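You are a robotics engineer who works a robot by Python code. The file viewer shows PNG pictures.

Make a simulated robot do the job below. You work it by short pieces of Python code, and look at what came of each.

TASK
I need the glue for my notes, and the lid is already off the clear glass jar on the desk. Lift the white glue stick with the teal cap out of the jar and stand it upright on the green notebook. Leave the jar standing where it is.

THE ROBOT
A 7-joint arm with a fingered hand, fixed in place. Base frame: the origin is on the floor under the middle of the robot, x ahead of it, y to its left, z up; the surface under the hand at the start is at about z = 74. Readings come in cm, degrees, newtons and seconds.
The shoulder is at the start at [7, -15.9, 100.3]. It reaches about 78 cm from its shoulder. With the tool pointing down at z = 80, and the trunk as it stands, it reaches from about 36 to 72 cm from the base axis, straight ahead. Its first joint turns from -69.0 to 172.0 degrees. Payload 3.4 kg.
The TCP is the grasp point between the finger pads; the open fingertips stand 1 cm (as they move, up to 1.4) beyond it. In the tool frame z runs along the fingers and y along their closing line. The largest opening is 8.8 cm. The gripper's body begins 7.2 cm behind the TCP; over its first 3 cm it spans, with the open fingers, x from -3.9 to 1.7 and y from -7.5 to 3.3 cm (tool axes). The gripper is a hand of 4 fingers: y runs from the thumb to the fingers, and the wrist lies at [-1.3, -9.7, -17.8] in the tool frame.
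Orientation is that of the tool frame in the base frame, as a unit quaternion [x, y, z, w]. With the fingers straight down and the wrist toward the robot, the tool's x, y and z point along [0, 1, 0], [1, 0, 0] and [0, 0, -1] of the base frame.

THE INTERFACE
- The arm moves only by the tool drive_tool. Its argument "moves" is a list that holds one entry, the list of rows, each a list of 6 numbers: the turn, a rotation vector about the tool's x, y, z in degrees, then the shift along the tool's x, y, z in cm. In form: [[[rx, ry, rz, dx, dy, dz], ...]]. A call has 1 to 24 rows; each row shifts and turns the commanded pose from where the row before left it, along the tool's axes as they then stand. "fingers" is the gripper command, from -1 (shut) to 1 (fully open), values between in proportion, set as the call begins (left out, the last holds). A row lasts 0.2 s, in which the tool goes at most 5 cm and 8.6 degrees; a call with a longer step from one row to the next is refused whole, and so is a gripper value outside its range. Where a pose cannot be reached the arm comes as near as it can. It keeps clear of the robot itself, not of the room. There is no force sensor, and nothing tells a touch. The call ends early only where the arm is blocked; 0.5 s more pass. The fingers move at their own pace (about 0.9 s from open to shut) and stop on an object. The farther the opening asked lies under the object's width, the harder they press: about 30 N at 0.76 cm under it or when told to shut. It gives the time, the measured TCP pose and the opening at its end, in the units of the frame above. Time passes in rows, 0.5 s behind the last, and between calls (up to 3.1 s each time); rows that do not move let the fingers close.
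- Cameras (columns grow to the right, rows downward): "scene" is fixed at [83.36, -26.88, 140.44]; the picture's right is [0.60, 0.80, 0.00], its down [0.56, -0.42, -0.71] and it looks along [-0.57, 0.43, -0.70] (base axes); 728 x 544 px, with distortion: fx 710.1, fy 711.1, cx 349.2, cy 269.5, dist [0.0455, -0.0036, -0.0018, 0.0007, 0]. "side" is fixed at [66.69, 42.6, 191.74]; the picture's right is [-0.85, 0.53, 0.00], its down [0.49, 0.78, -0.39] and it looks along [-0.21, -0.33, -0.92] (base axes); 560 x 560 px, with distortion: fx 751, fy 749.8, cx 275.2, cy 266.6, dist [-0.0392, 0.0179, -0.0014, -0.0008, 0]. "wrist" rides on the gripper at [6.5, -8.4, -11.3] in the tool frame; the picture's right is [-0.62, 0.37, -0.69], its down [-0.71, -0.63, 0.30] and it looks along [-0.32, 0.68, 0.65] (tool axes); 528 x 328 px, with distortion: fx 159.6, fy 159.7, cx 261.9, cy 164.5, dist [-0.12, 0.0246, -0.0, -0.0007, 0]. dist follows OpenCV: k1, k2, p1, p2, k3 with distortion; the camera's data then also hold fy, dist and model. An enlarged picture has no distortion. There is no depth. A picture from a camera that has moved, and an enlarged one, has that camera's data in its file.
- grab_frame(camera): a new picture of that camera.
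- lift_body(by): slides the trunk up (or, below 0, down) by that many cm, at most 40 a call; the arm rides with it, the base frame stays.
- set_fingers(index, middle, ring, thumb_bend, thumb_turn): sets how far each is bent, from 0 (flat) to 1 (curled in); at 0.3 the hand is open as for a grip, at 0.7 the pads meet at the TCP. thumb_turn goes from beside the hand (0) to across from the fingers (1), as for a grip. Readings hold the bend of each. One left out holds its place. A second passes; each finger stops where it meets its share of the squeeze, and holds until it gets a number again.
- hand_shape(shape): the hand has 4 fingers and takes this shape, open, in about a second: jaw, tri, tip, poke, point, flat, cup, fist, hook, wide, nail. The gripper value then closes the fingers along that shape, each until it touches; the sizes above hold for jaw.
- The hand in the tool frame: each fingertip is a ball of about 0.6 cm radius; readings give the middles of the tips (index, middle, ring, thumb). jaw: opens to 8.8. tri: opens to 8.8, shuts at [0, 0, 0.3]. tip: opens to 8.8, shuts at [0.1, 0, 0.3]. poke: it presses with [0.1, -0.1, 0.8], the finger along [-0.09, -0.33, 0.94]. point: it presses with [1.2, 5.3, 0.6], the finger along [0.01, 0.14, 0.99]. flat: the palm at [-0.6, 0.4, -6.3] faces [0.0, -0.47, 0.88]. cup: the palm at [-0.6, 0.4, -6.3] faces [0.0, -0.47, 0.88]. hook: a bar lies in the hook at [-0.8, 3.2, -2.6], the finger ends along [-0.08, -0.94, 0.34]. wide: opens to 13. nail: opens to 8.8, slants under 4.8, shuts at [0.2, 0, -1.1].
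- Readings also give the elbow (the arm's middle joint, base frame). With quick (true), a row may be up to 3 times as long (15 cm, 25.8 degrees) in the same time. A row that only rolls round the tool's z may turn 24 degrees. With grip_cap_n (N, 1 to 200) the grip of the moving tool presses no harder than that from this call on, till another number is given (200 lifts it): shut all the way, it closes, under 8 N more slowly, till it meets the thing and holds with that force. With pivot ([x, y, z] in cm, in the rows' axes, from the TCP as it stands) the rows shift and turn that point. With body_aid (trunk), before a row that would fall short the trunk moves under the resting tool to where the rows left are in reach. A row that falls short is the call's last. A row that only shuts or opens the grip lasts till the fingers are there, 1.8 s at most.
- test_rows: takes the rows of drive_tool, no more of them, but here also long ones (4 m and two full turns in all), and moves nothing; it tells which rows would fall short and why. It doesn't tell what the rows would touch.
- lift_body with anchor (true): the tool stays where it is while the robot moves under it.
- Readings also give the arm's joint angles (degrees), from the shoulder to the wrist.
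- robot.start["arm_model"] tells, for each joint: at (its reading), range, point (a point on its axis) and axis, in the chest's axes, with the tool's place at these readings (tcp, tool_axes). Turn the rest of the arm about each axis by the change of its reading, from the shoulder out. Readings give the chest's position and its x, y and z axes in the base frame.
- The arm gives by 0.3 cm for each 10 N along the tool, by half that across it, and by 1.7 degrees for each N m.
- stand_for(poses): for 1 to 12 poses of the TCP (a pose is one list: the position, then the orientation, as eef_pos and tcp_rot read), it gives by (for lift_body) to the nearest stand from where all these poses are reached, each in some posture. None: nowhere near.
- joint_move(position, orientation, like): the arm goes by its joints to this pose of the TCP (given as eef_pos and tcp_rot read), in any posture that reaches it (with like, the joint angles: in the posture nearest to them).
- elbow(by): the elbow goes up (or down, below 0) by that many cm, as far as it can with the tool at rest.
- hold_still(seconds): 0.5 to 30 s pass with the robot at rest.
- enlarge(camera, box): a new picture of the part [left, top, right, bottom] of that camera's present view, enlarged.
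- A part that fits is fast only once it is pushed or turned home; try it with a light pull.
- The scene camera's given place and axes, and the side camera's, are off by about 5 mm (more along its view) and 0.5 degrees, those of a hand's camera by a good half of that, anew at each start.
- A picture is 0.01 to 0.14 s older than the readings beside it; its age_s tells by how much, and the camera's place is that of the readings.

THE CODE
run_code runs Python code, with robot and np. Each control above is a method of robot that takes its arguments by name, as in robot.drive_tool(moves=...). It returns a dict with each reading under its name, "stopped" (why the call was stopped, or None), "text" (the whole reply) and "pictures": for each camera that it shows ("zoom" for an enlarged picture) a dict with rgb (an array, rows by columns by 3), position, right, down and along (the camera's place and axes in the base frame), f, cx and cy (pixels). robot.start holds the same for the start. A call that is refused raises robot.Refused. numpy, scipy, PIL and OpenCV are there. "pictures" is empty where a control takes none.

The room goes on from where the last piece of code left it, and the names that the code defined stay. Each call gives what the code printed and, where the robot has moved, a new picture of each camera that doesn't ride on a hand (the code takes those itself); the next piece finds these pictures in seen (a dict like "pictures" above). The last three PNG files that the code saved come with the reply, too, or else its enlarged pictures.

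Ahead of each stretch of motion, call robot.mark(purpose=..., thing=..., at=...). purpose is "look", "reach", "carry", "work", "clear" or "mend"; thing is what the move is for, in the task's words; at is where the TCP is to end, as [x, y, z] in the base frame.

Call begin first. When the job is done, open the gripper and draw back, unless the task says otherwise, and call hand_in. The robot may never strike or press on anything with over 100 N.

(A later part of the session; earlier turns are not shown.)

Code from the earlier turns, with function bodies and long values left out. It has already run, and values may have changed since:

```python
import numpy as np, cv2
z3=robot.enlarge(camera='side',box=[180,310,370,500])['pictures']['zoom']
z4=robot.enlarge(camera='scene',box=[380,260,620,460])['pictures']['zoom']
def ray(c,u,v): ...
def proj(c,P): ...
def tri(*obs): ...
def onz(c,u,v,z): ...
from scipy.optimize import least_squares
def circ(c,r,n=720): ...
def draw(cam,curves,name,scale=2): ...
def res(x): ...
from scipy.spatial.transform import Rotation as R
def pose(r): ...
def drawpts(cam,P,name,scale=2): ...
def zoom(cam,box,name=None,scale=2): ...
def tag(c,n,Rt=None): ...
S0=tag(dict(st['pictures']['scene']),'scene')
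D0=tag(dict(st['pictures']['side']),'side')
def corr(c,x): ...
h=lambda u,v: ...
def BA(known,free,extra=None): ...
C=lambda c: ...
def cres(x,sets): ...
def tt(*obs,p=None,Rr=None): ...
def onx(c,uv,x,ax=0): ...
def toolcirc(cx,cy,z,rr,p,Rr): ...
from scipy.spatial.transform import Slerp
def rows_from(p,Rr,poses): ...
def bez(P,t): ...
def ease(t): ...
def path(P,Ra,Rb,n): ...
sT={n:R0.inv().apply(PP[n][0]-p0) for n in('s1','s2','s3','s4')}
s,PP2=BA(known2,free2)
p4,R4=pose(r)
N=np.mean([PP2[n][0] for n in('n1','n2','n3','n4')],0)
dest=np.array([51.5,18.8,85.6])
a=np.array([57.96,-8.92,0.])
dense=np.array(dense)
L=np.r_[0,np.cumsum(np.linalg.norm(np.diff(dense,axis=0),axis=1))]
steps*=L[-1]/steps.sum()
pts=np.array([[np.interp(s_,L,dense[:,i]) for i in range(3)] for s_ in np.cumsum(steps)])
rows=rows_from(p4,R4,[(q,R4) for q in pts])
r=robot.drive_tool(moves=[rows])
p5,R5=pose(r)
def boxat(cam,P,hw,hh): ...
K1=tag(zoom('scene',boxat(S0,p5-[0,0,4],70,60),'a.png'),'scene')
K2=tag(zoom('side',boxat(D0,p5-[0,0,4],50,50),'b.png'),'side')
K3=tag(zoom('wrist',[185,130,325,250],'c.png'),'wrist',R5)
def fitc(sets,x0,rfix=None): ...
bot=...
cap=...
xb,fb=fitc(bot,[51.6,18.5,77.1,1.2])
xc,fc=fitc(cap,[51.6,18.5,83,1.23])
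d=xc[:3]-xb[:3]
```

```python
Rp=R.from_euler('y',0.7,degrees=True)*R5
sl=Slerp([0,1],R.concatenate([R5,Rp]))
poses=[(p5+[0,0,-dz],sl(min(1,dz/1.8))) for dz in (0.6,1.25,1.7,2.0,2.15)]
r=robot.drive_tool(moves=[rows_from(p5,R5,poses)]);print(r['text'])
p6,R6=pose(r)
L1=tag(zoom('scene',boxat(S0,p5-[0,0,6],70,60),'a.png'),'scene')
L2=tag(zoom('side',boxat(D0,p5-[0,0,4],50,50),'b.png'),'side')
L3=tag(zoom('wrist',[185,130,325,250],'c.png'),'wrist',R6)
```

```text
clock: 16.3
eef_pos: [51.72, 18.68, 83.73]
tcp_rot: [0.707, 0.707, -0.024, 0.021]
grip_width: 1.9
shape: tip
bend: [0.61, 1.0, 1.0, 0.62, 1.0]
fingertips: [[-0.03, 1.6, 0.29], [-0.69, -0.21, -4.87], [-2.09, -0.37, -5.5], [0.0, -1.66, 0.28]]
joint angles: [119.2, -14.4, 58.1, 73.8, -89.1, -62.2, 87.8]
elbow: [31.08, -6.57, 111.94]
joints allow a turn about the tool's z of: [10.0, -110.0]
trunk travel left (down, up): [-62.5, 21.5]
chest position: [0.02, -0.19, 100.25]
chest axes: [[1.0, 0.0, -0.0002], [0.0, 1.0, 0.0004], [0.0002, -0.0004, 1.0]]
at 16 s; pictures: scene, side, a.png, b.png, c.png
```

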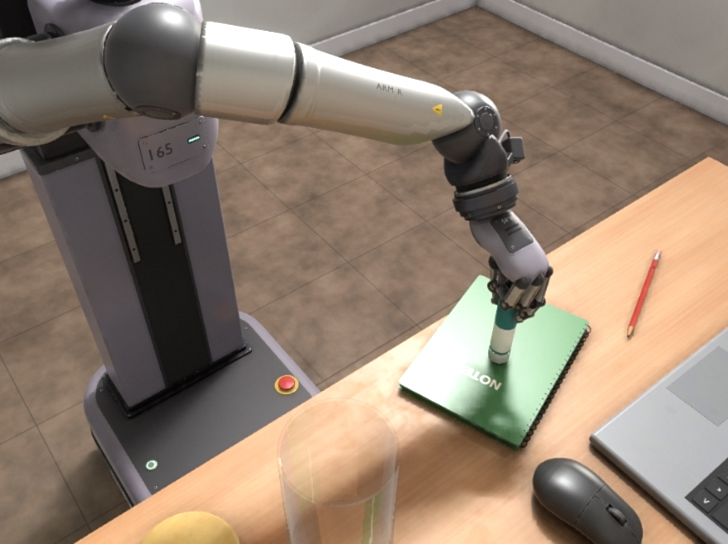

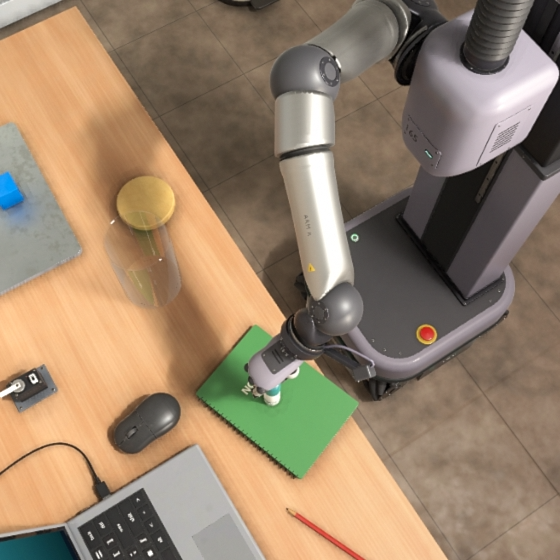

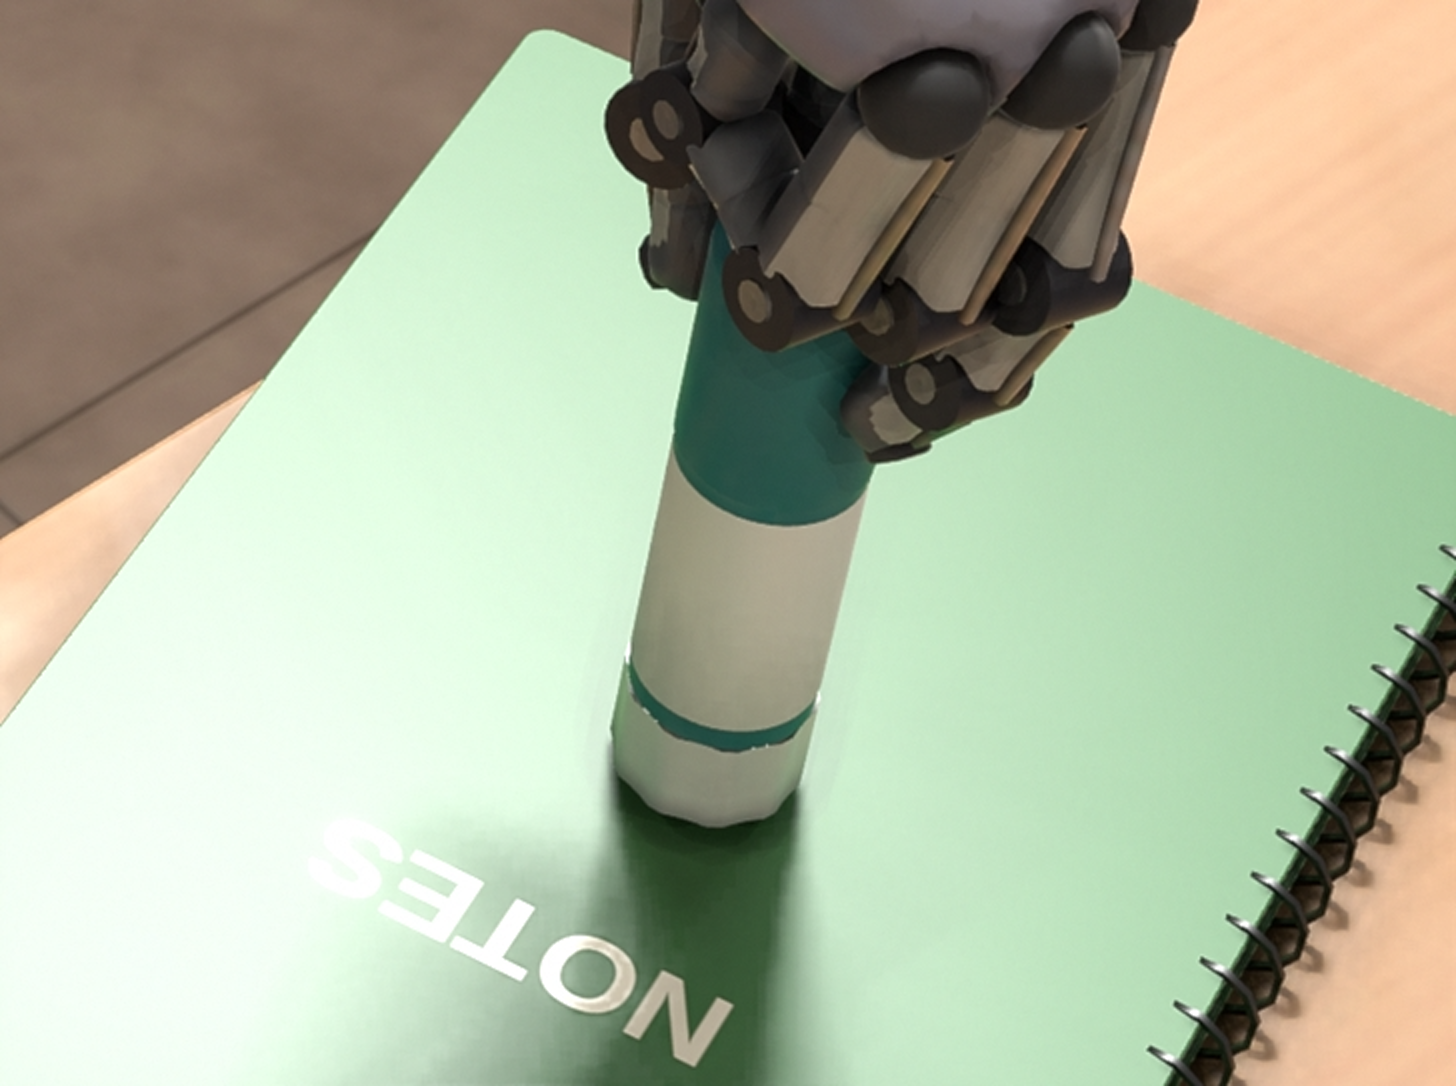

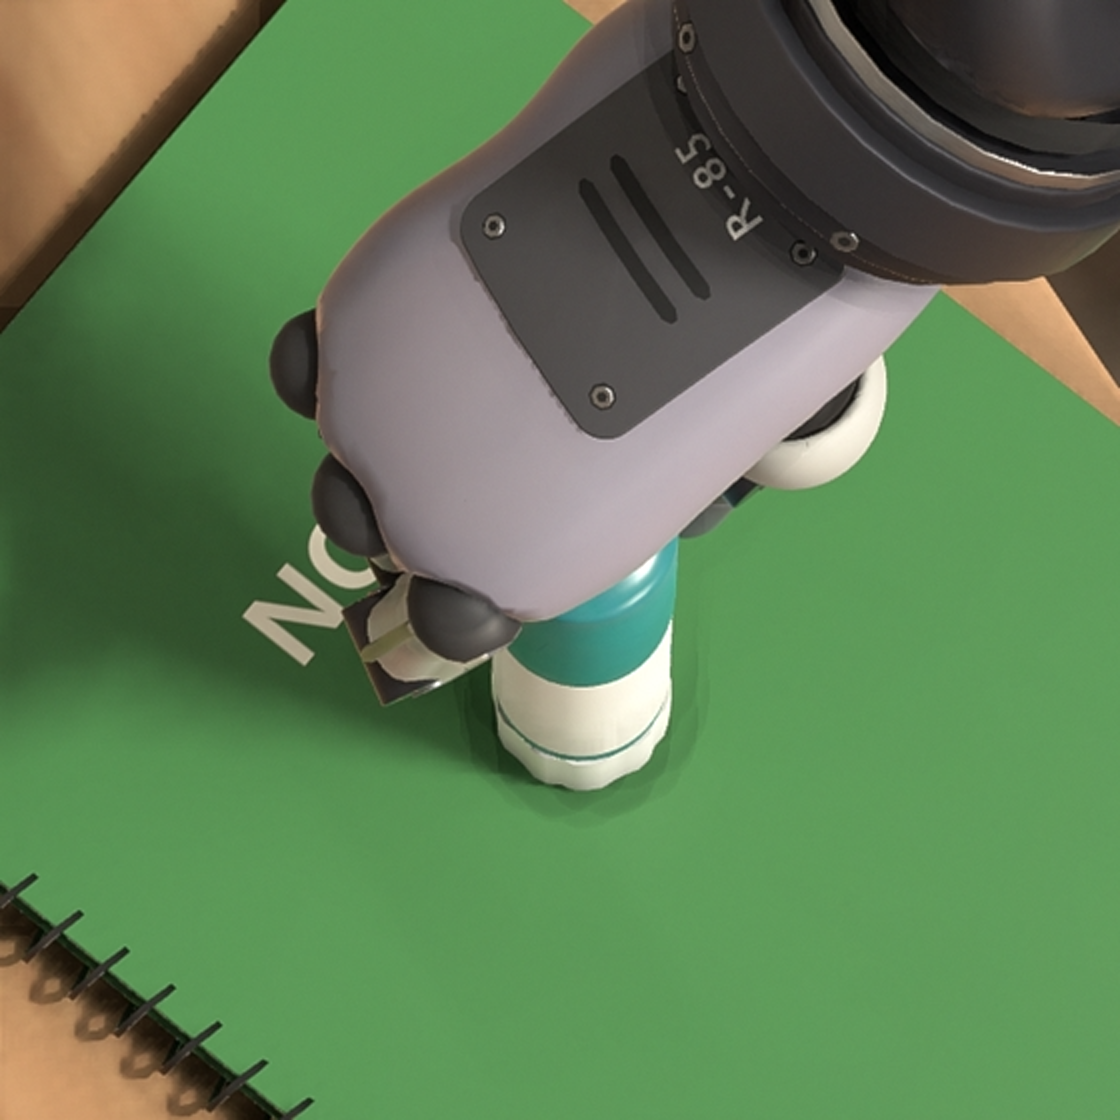

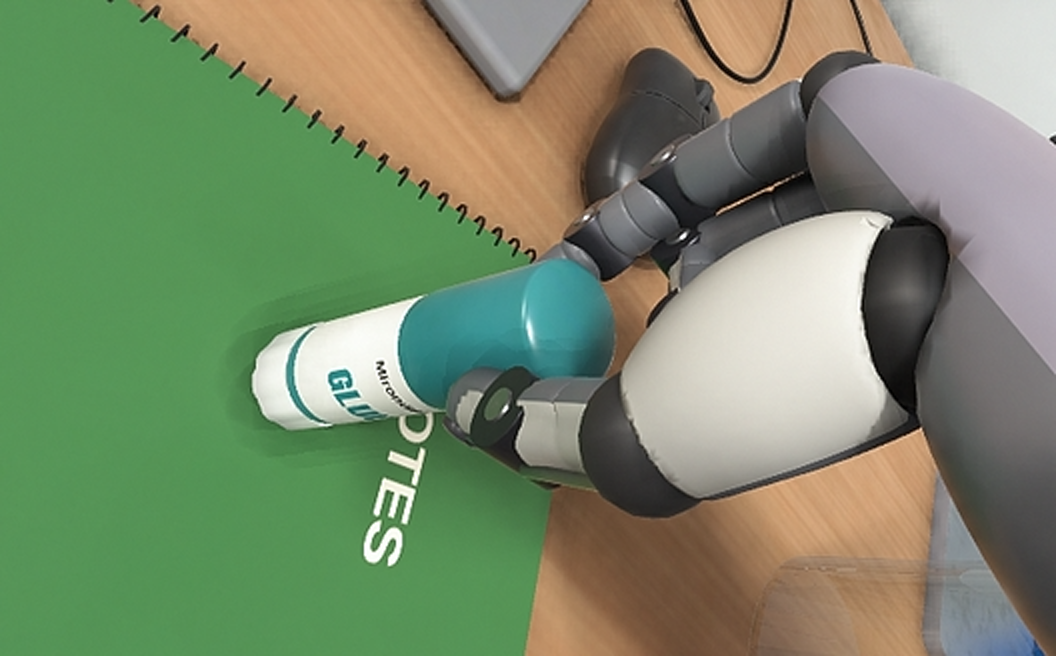

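```python
bot=[(L1,[h(615,768),h(652,808),h(718,828),h(775,813),h(801,782)]),(L2,[h(499,738),h(535,778),h(585,790),h(635,770),h(664,735)])]
cap=[(L1,[h(676,460),h(710,502),h(790,526),h(842,512),h(868,487)]),(L2,[h(515,650),h(548,678),h(592,686),h(636,671),h(667,636)])]
xb,fb=fitc(bot,[51.7,18.9,75.1,1.25]);xc,fc=fitc(cap,[51.7,18.9,81,1.25]);print(xb,fb,xc,fc,sep='\n')
d=xc[:3]-xb[:3];print('tilt',np.degrees(d[:2]/d[2]))
print(tri((C(L2),*h(243,618)),(C(L1),*h(734,1003))),tri((C(L2),*h(305,665)),(C(L1),*h(697,1066))))
```

```text
[51.71 18.88 75.33  1.27]
[0.04 0.02 0.05 0.37 0.5  0.21 0.61 0.55 0.47 0.1 ]
[51.64 18.91 81.12  1.22]
[0.11 0.04 0.06 0.09 0.83 0.77 0.04 0.08 0.07 0.13]
tilt [-0.67  0.36]
(array([55.21, 15.59, 76.34]), [np.float64(0.007856427134218814), np.float64(0.00785642713421602)]) (array([54.58, 16.07, 73.93]), [np.float64(0.0104539794365798), np.float64(0.01045397943658801)])
at 16 s; pictures: none, as the robot has not moved
```

```python
print(tri((C(L2),*h(305,665)),(C(L1),*h(734,1003))),tri((C(L2),*h(243,618)),(C(L1),*h(697,1066))))
end=np.array([49.5,17.0,98.0])
robot.mark(purpose='clear',thing='white glue stick with the teal cap',at=end.tolist())
rows=[[0]*6]+rows_from(p6,R6,[(p6+[0,0,dz],R6) for dz in (0.6,1.9,3.8)])
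r=robot.drive_tool(moves=[rows],fingers=0.1)
p7,R7=pose(r)
r=robot.drive_tool(moves=[rows_from(p7,R7,path([p7,p7+[0,0,6],end],R7,R7,5))],fingers=1);print(r['text'])
M1=tag(zoom('scene',boxat(S0,p5-[0,0,6],70,60),'a.png'),'scene')
M2=tag(zoom('side',boxat(D0,p5-[0,0,4],50,50),'b.png'),'side')
M3=tag(zoom('scene',[250,384,430,544],'c.png'),'scene')
```

```text
(array([54.7 , 16.35, 75.16]), [np.float64(0.009875027412390215), np.float64(0.009875027412394167)]) (array([55.09, 15.3 , 75.14]), [np.float64(0.008403863068073475), np.float64(0.008403863068081064)])
clock: 20.4
eef_pos: [49.32, 17.32, 98.14]
tcp_rot: [0.706, 0.708, -0.027, 0.016]
grip_width: 7.72
shape: tip
bend: [0.31, 0.93, 0.95, 0.34, 0.98]
fingertips: [[0.01, 4.94, 0.24], [-0.73, -0.35, -4.05], [-2.08, -0.57, -4.71], [-0.02, -5.12, 0.12]]
joint angles: [132.9, -7.3, 69.3, 74.1, -77.8, -74.0, 76.1]
elbow: [28.01, -9.88, 118.19]
joints allow a turn about the tool's z of: [20.0, -120.0]
trunk travel left (down, up): [-62.5, 21.5]
chest position: [0.06, 0.02, 100.24]
chest axes: [[1.0, 0.0, -0.0007], [0.0, 1.0, 0.0002], [0.0007, -0.0002, 1.0]]
at 25 s; pictures: scene, side, a.png, b.png, c.png
```

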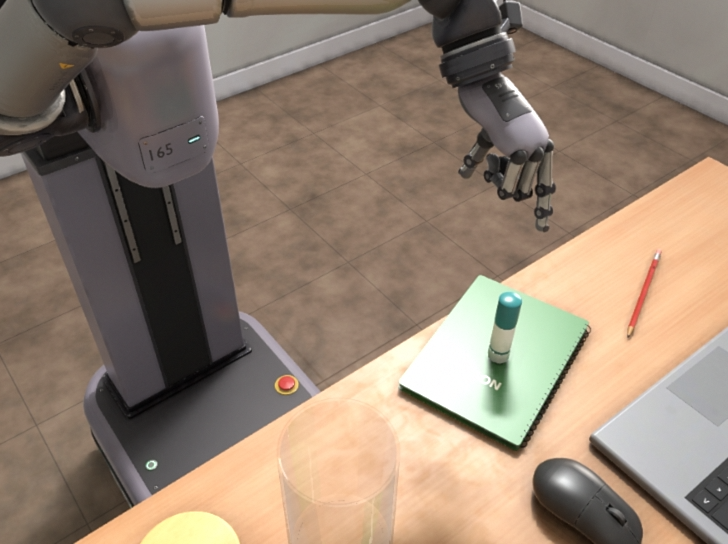

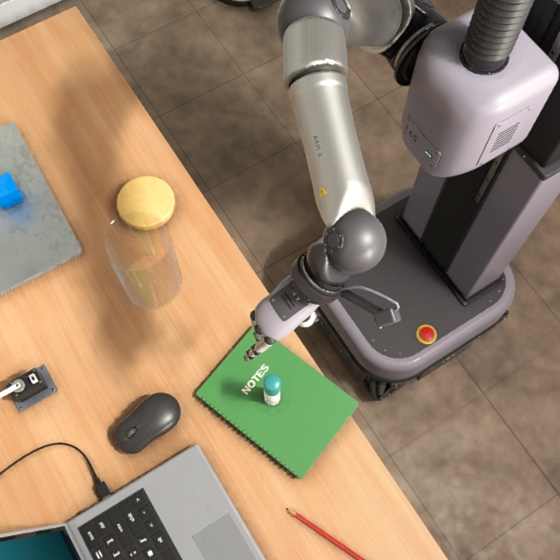

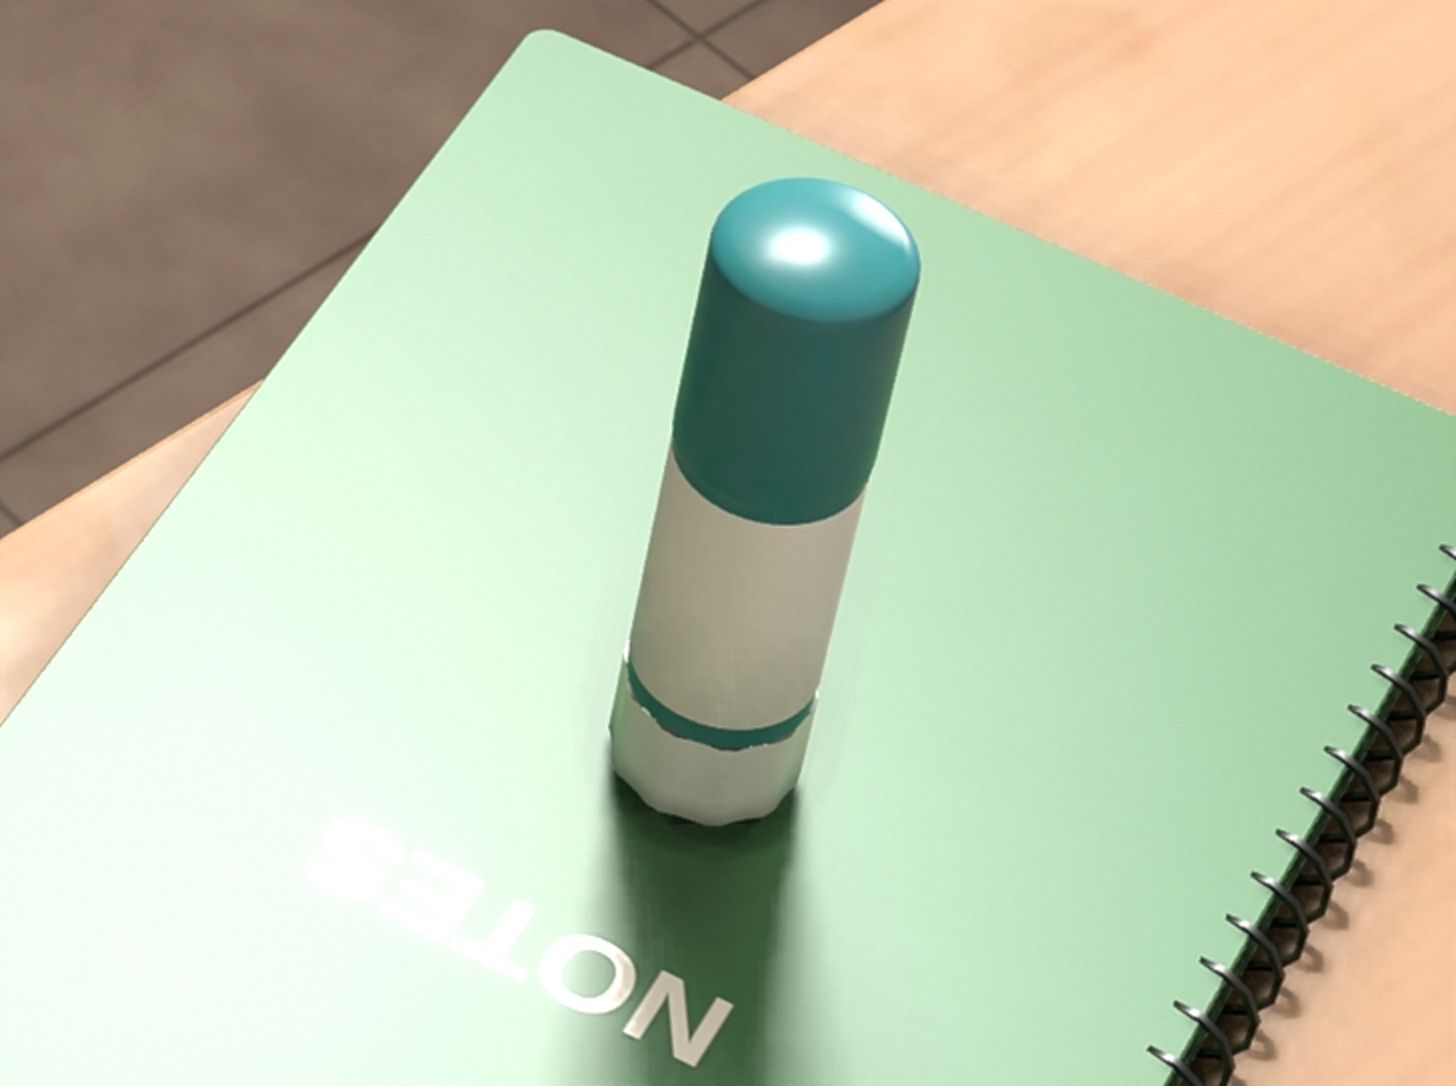

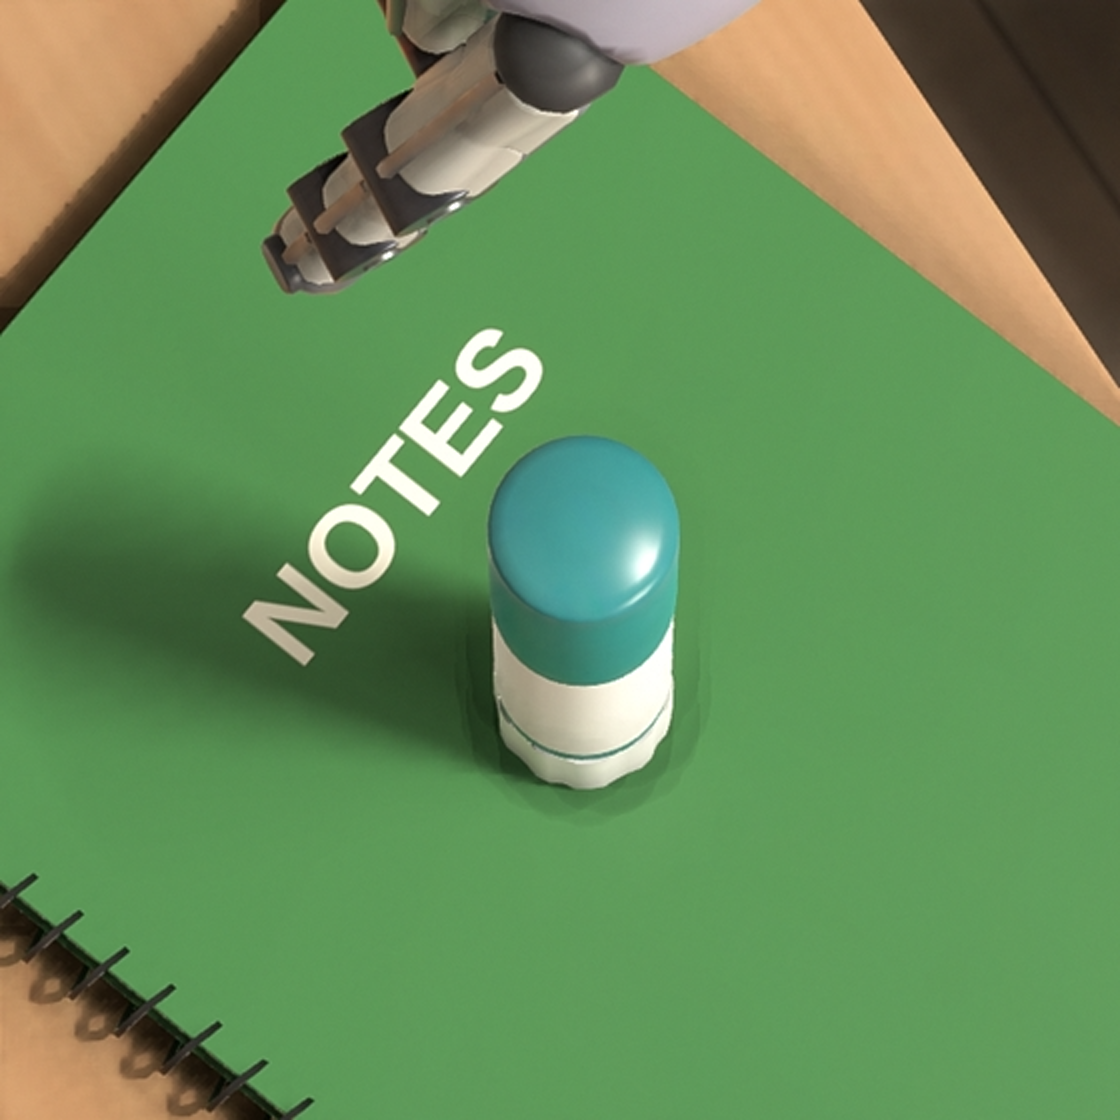

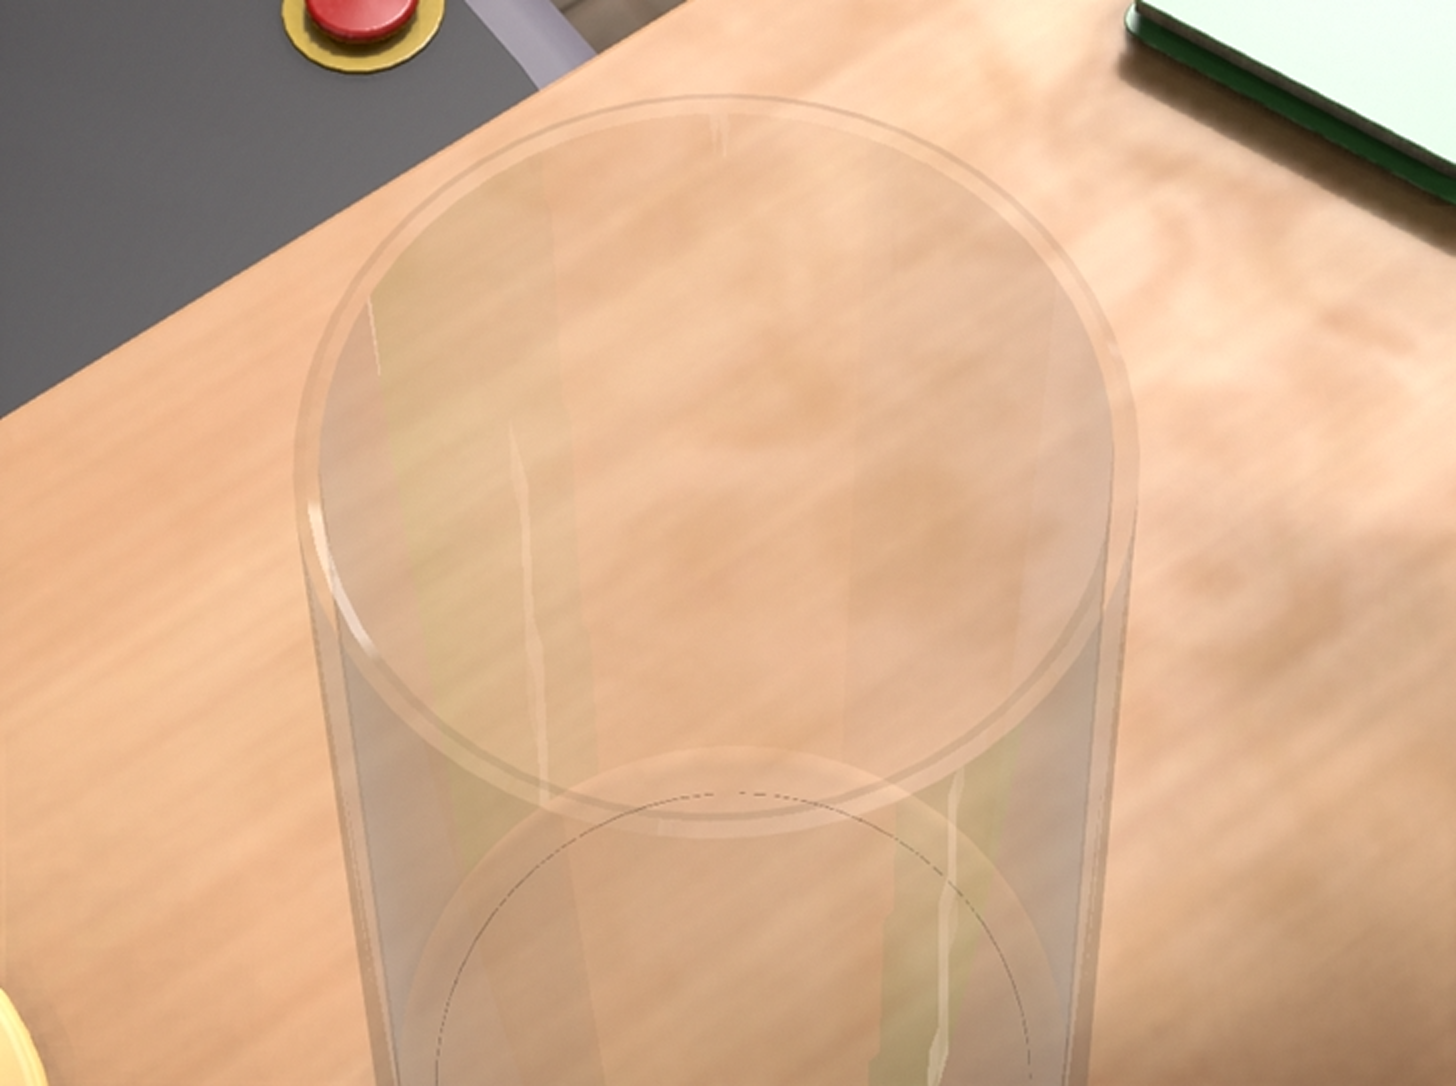

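Request:
hand_in()

```text
Handed in.
```

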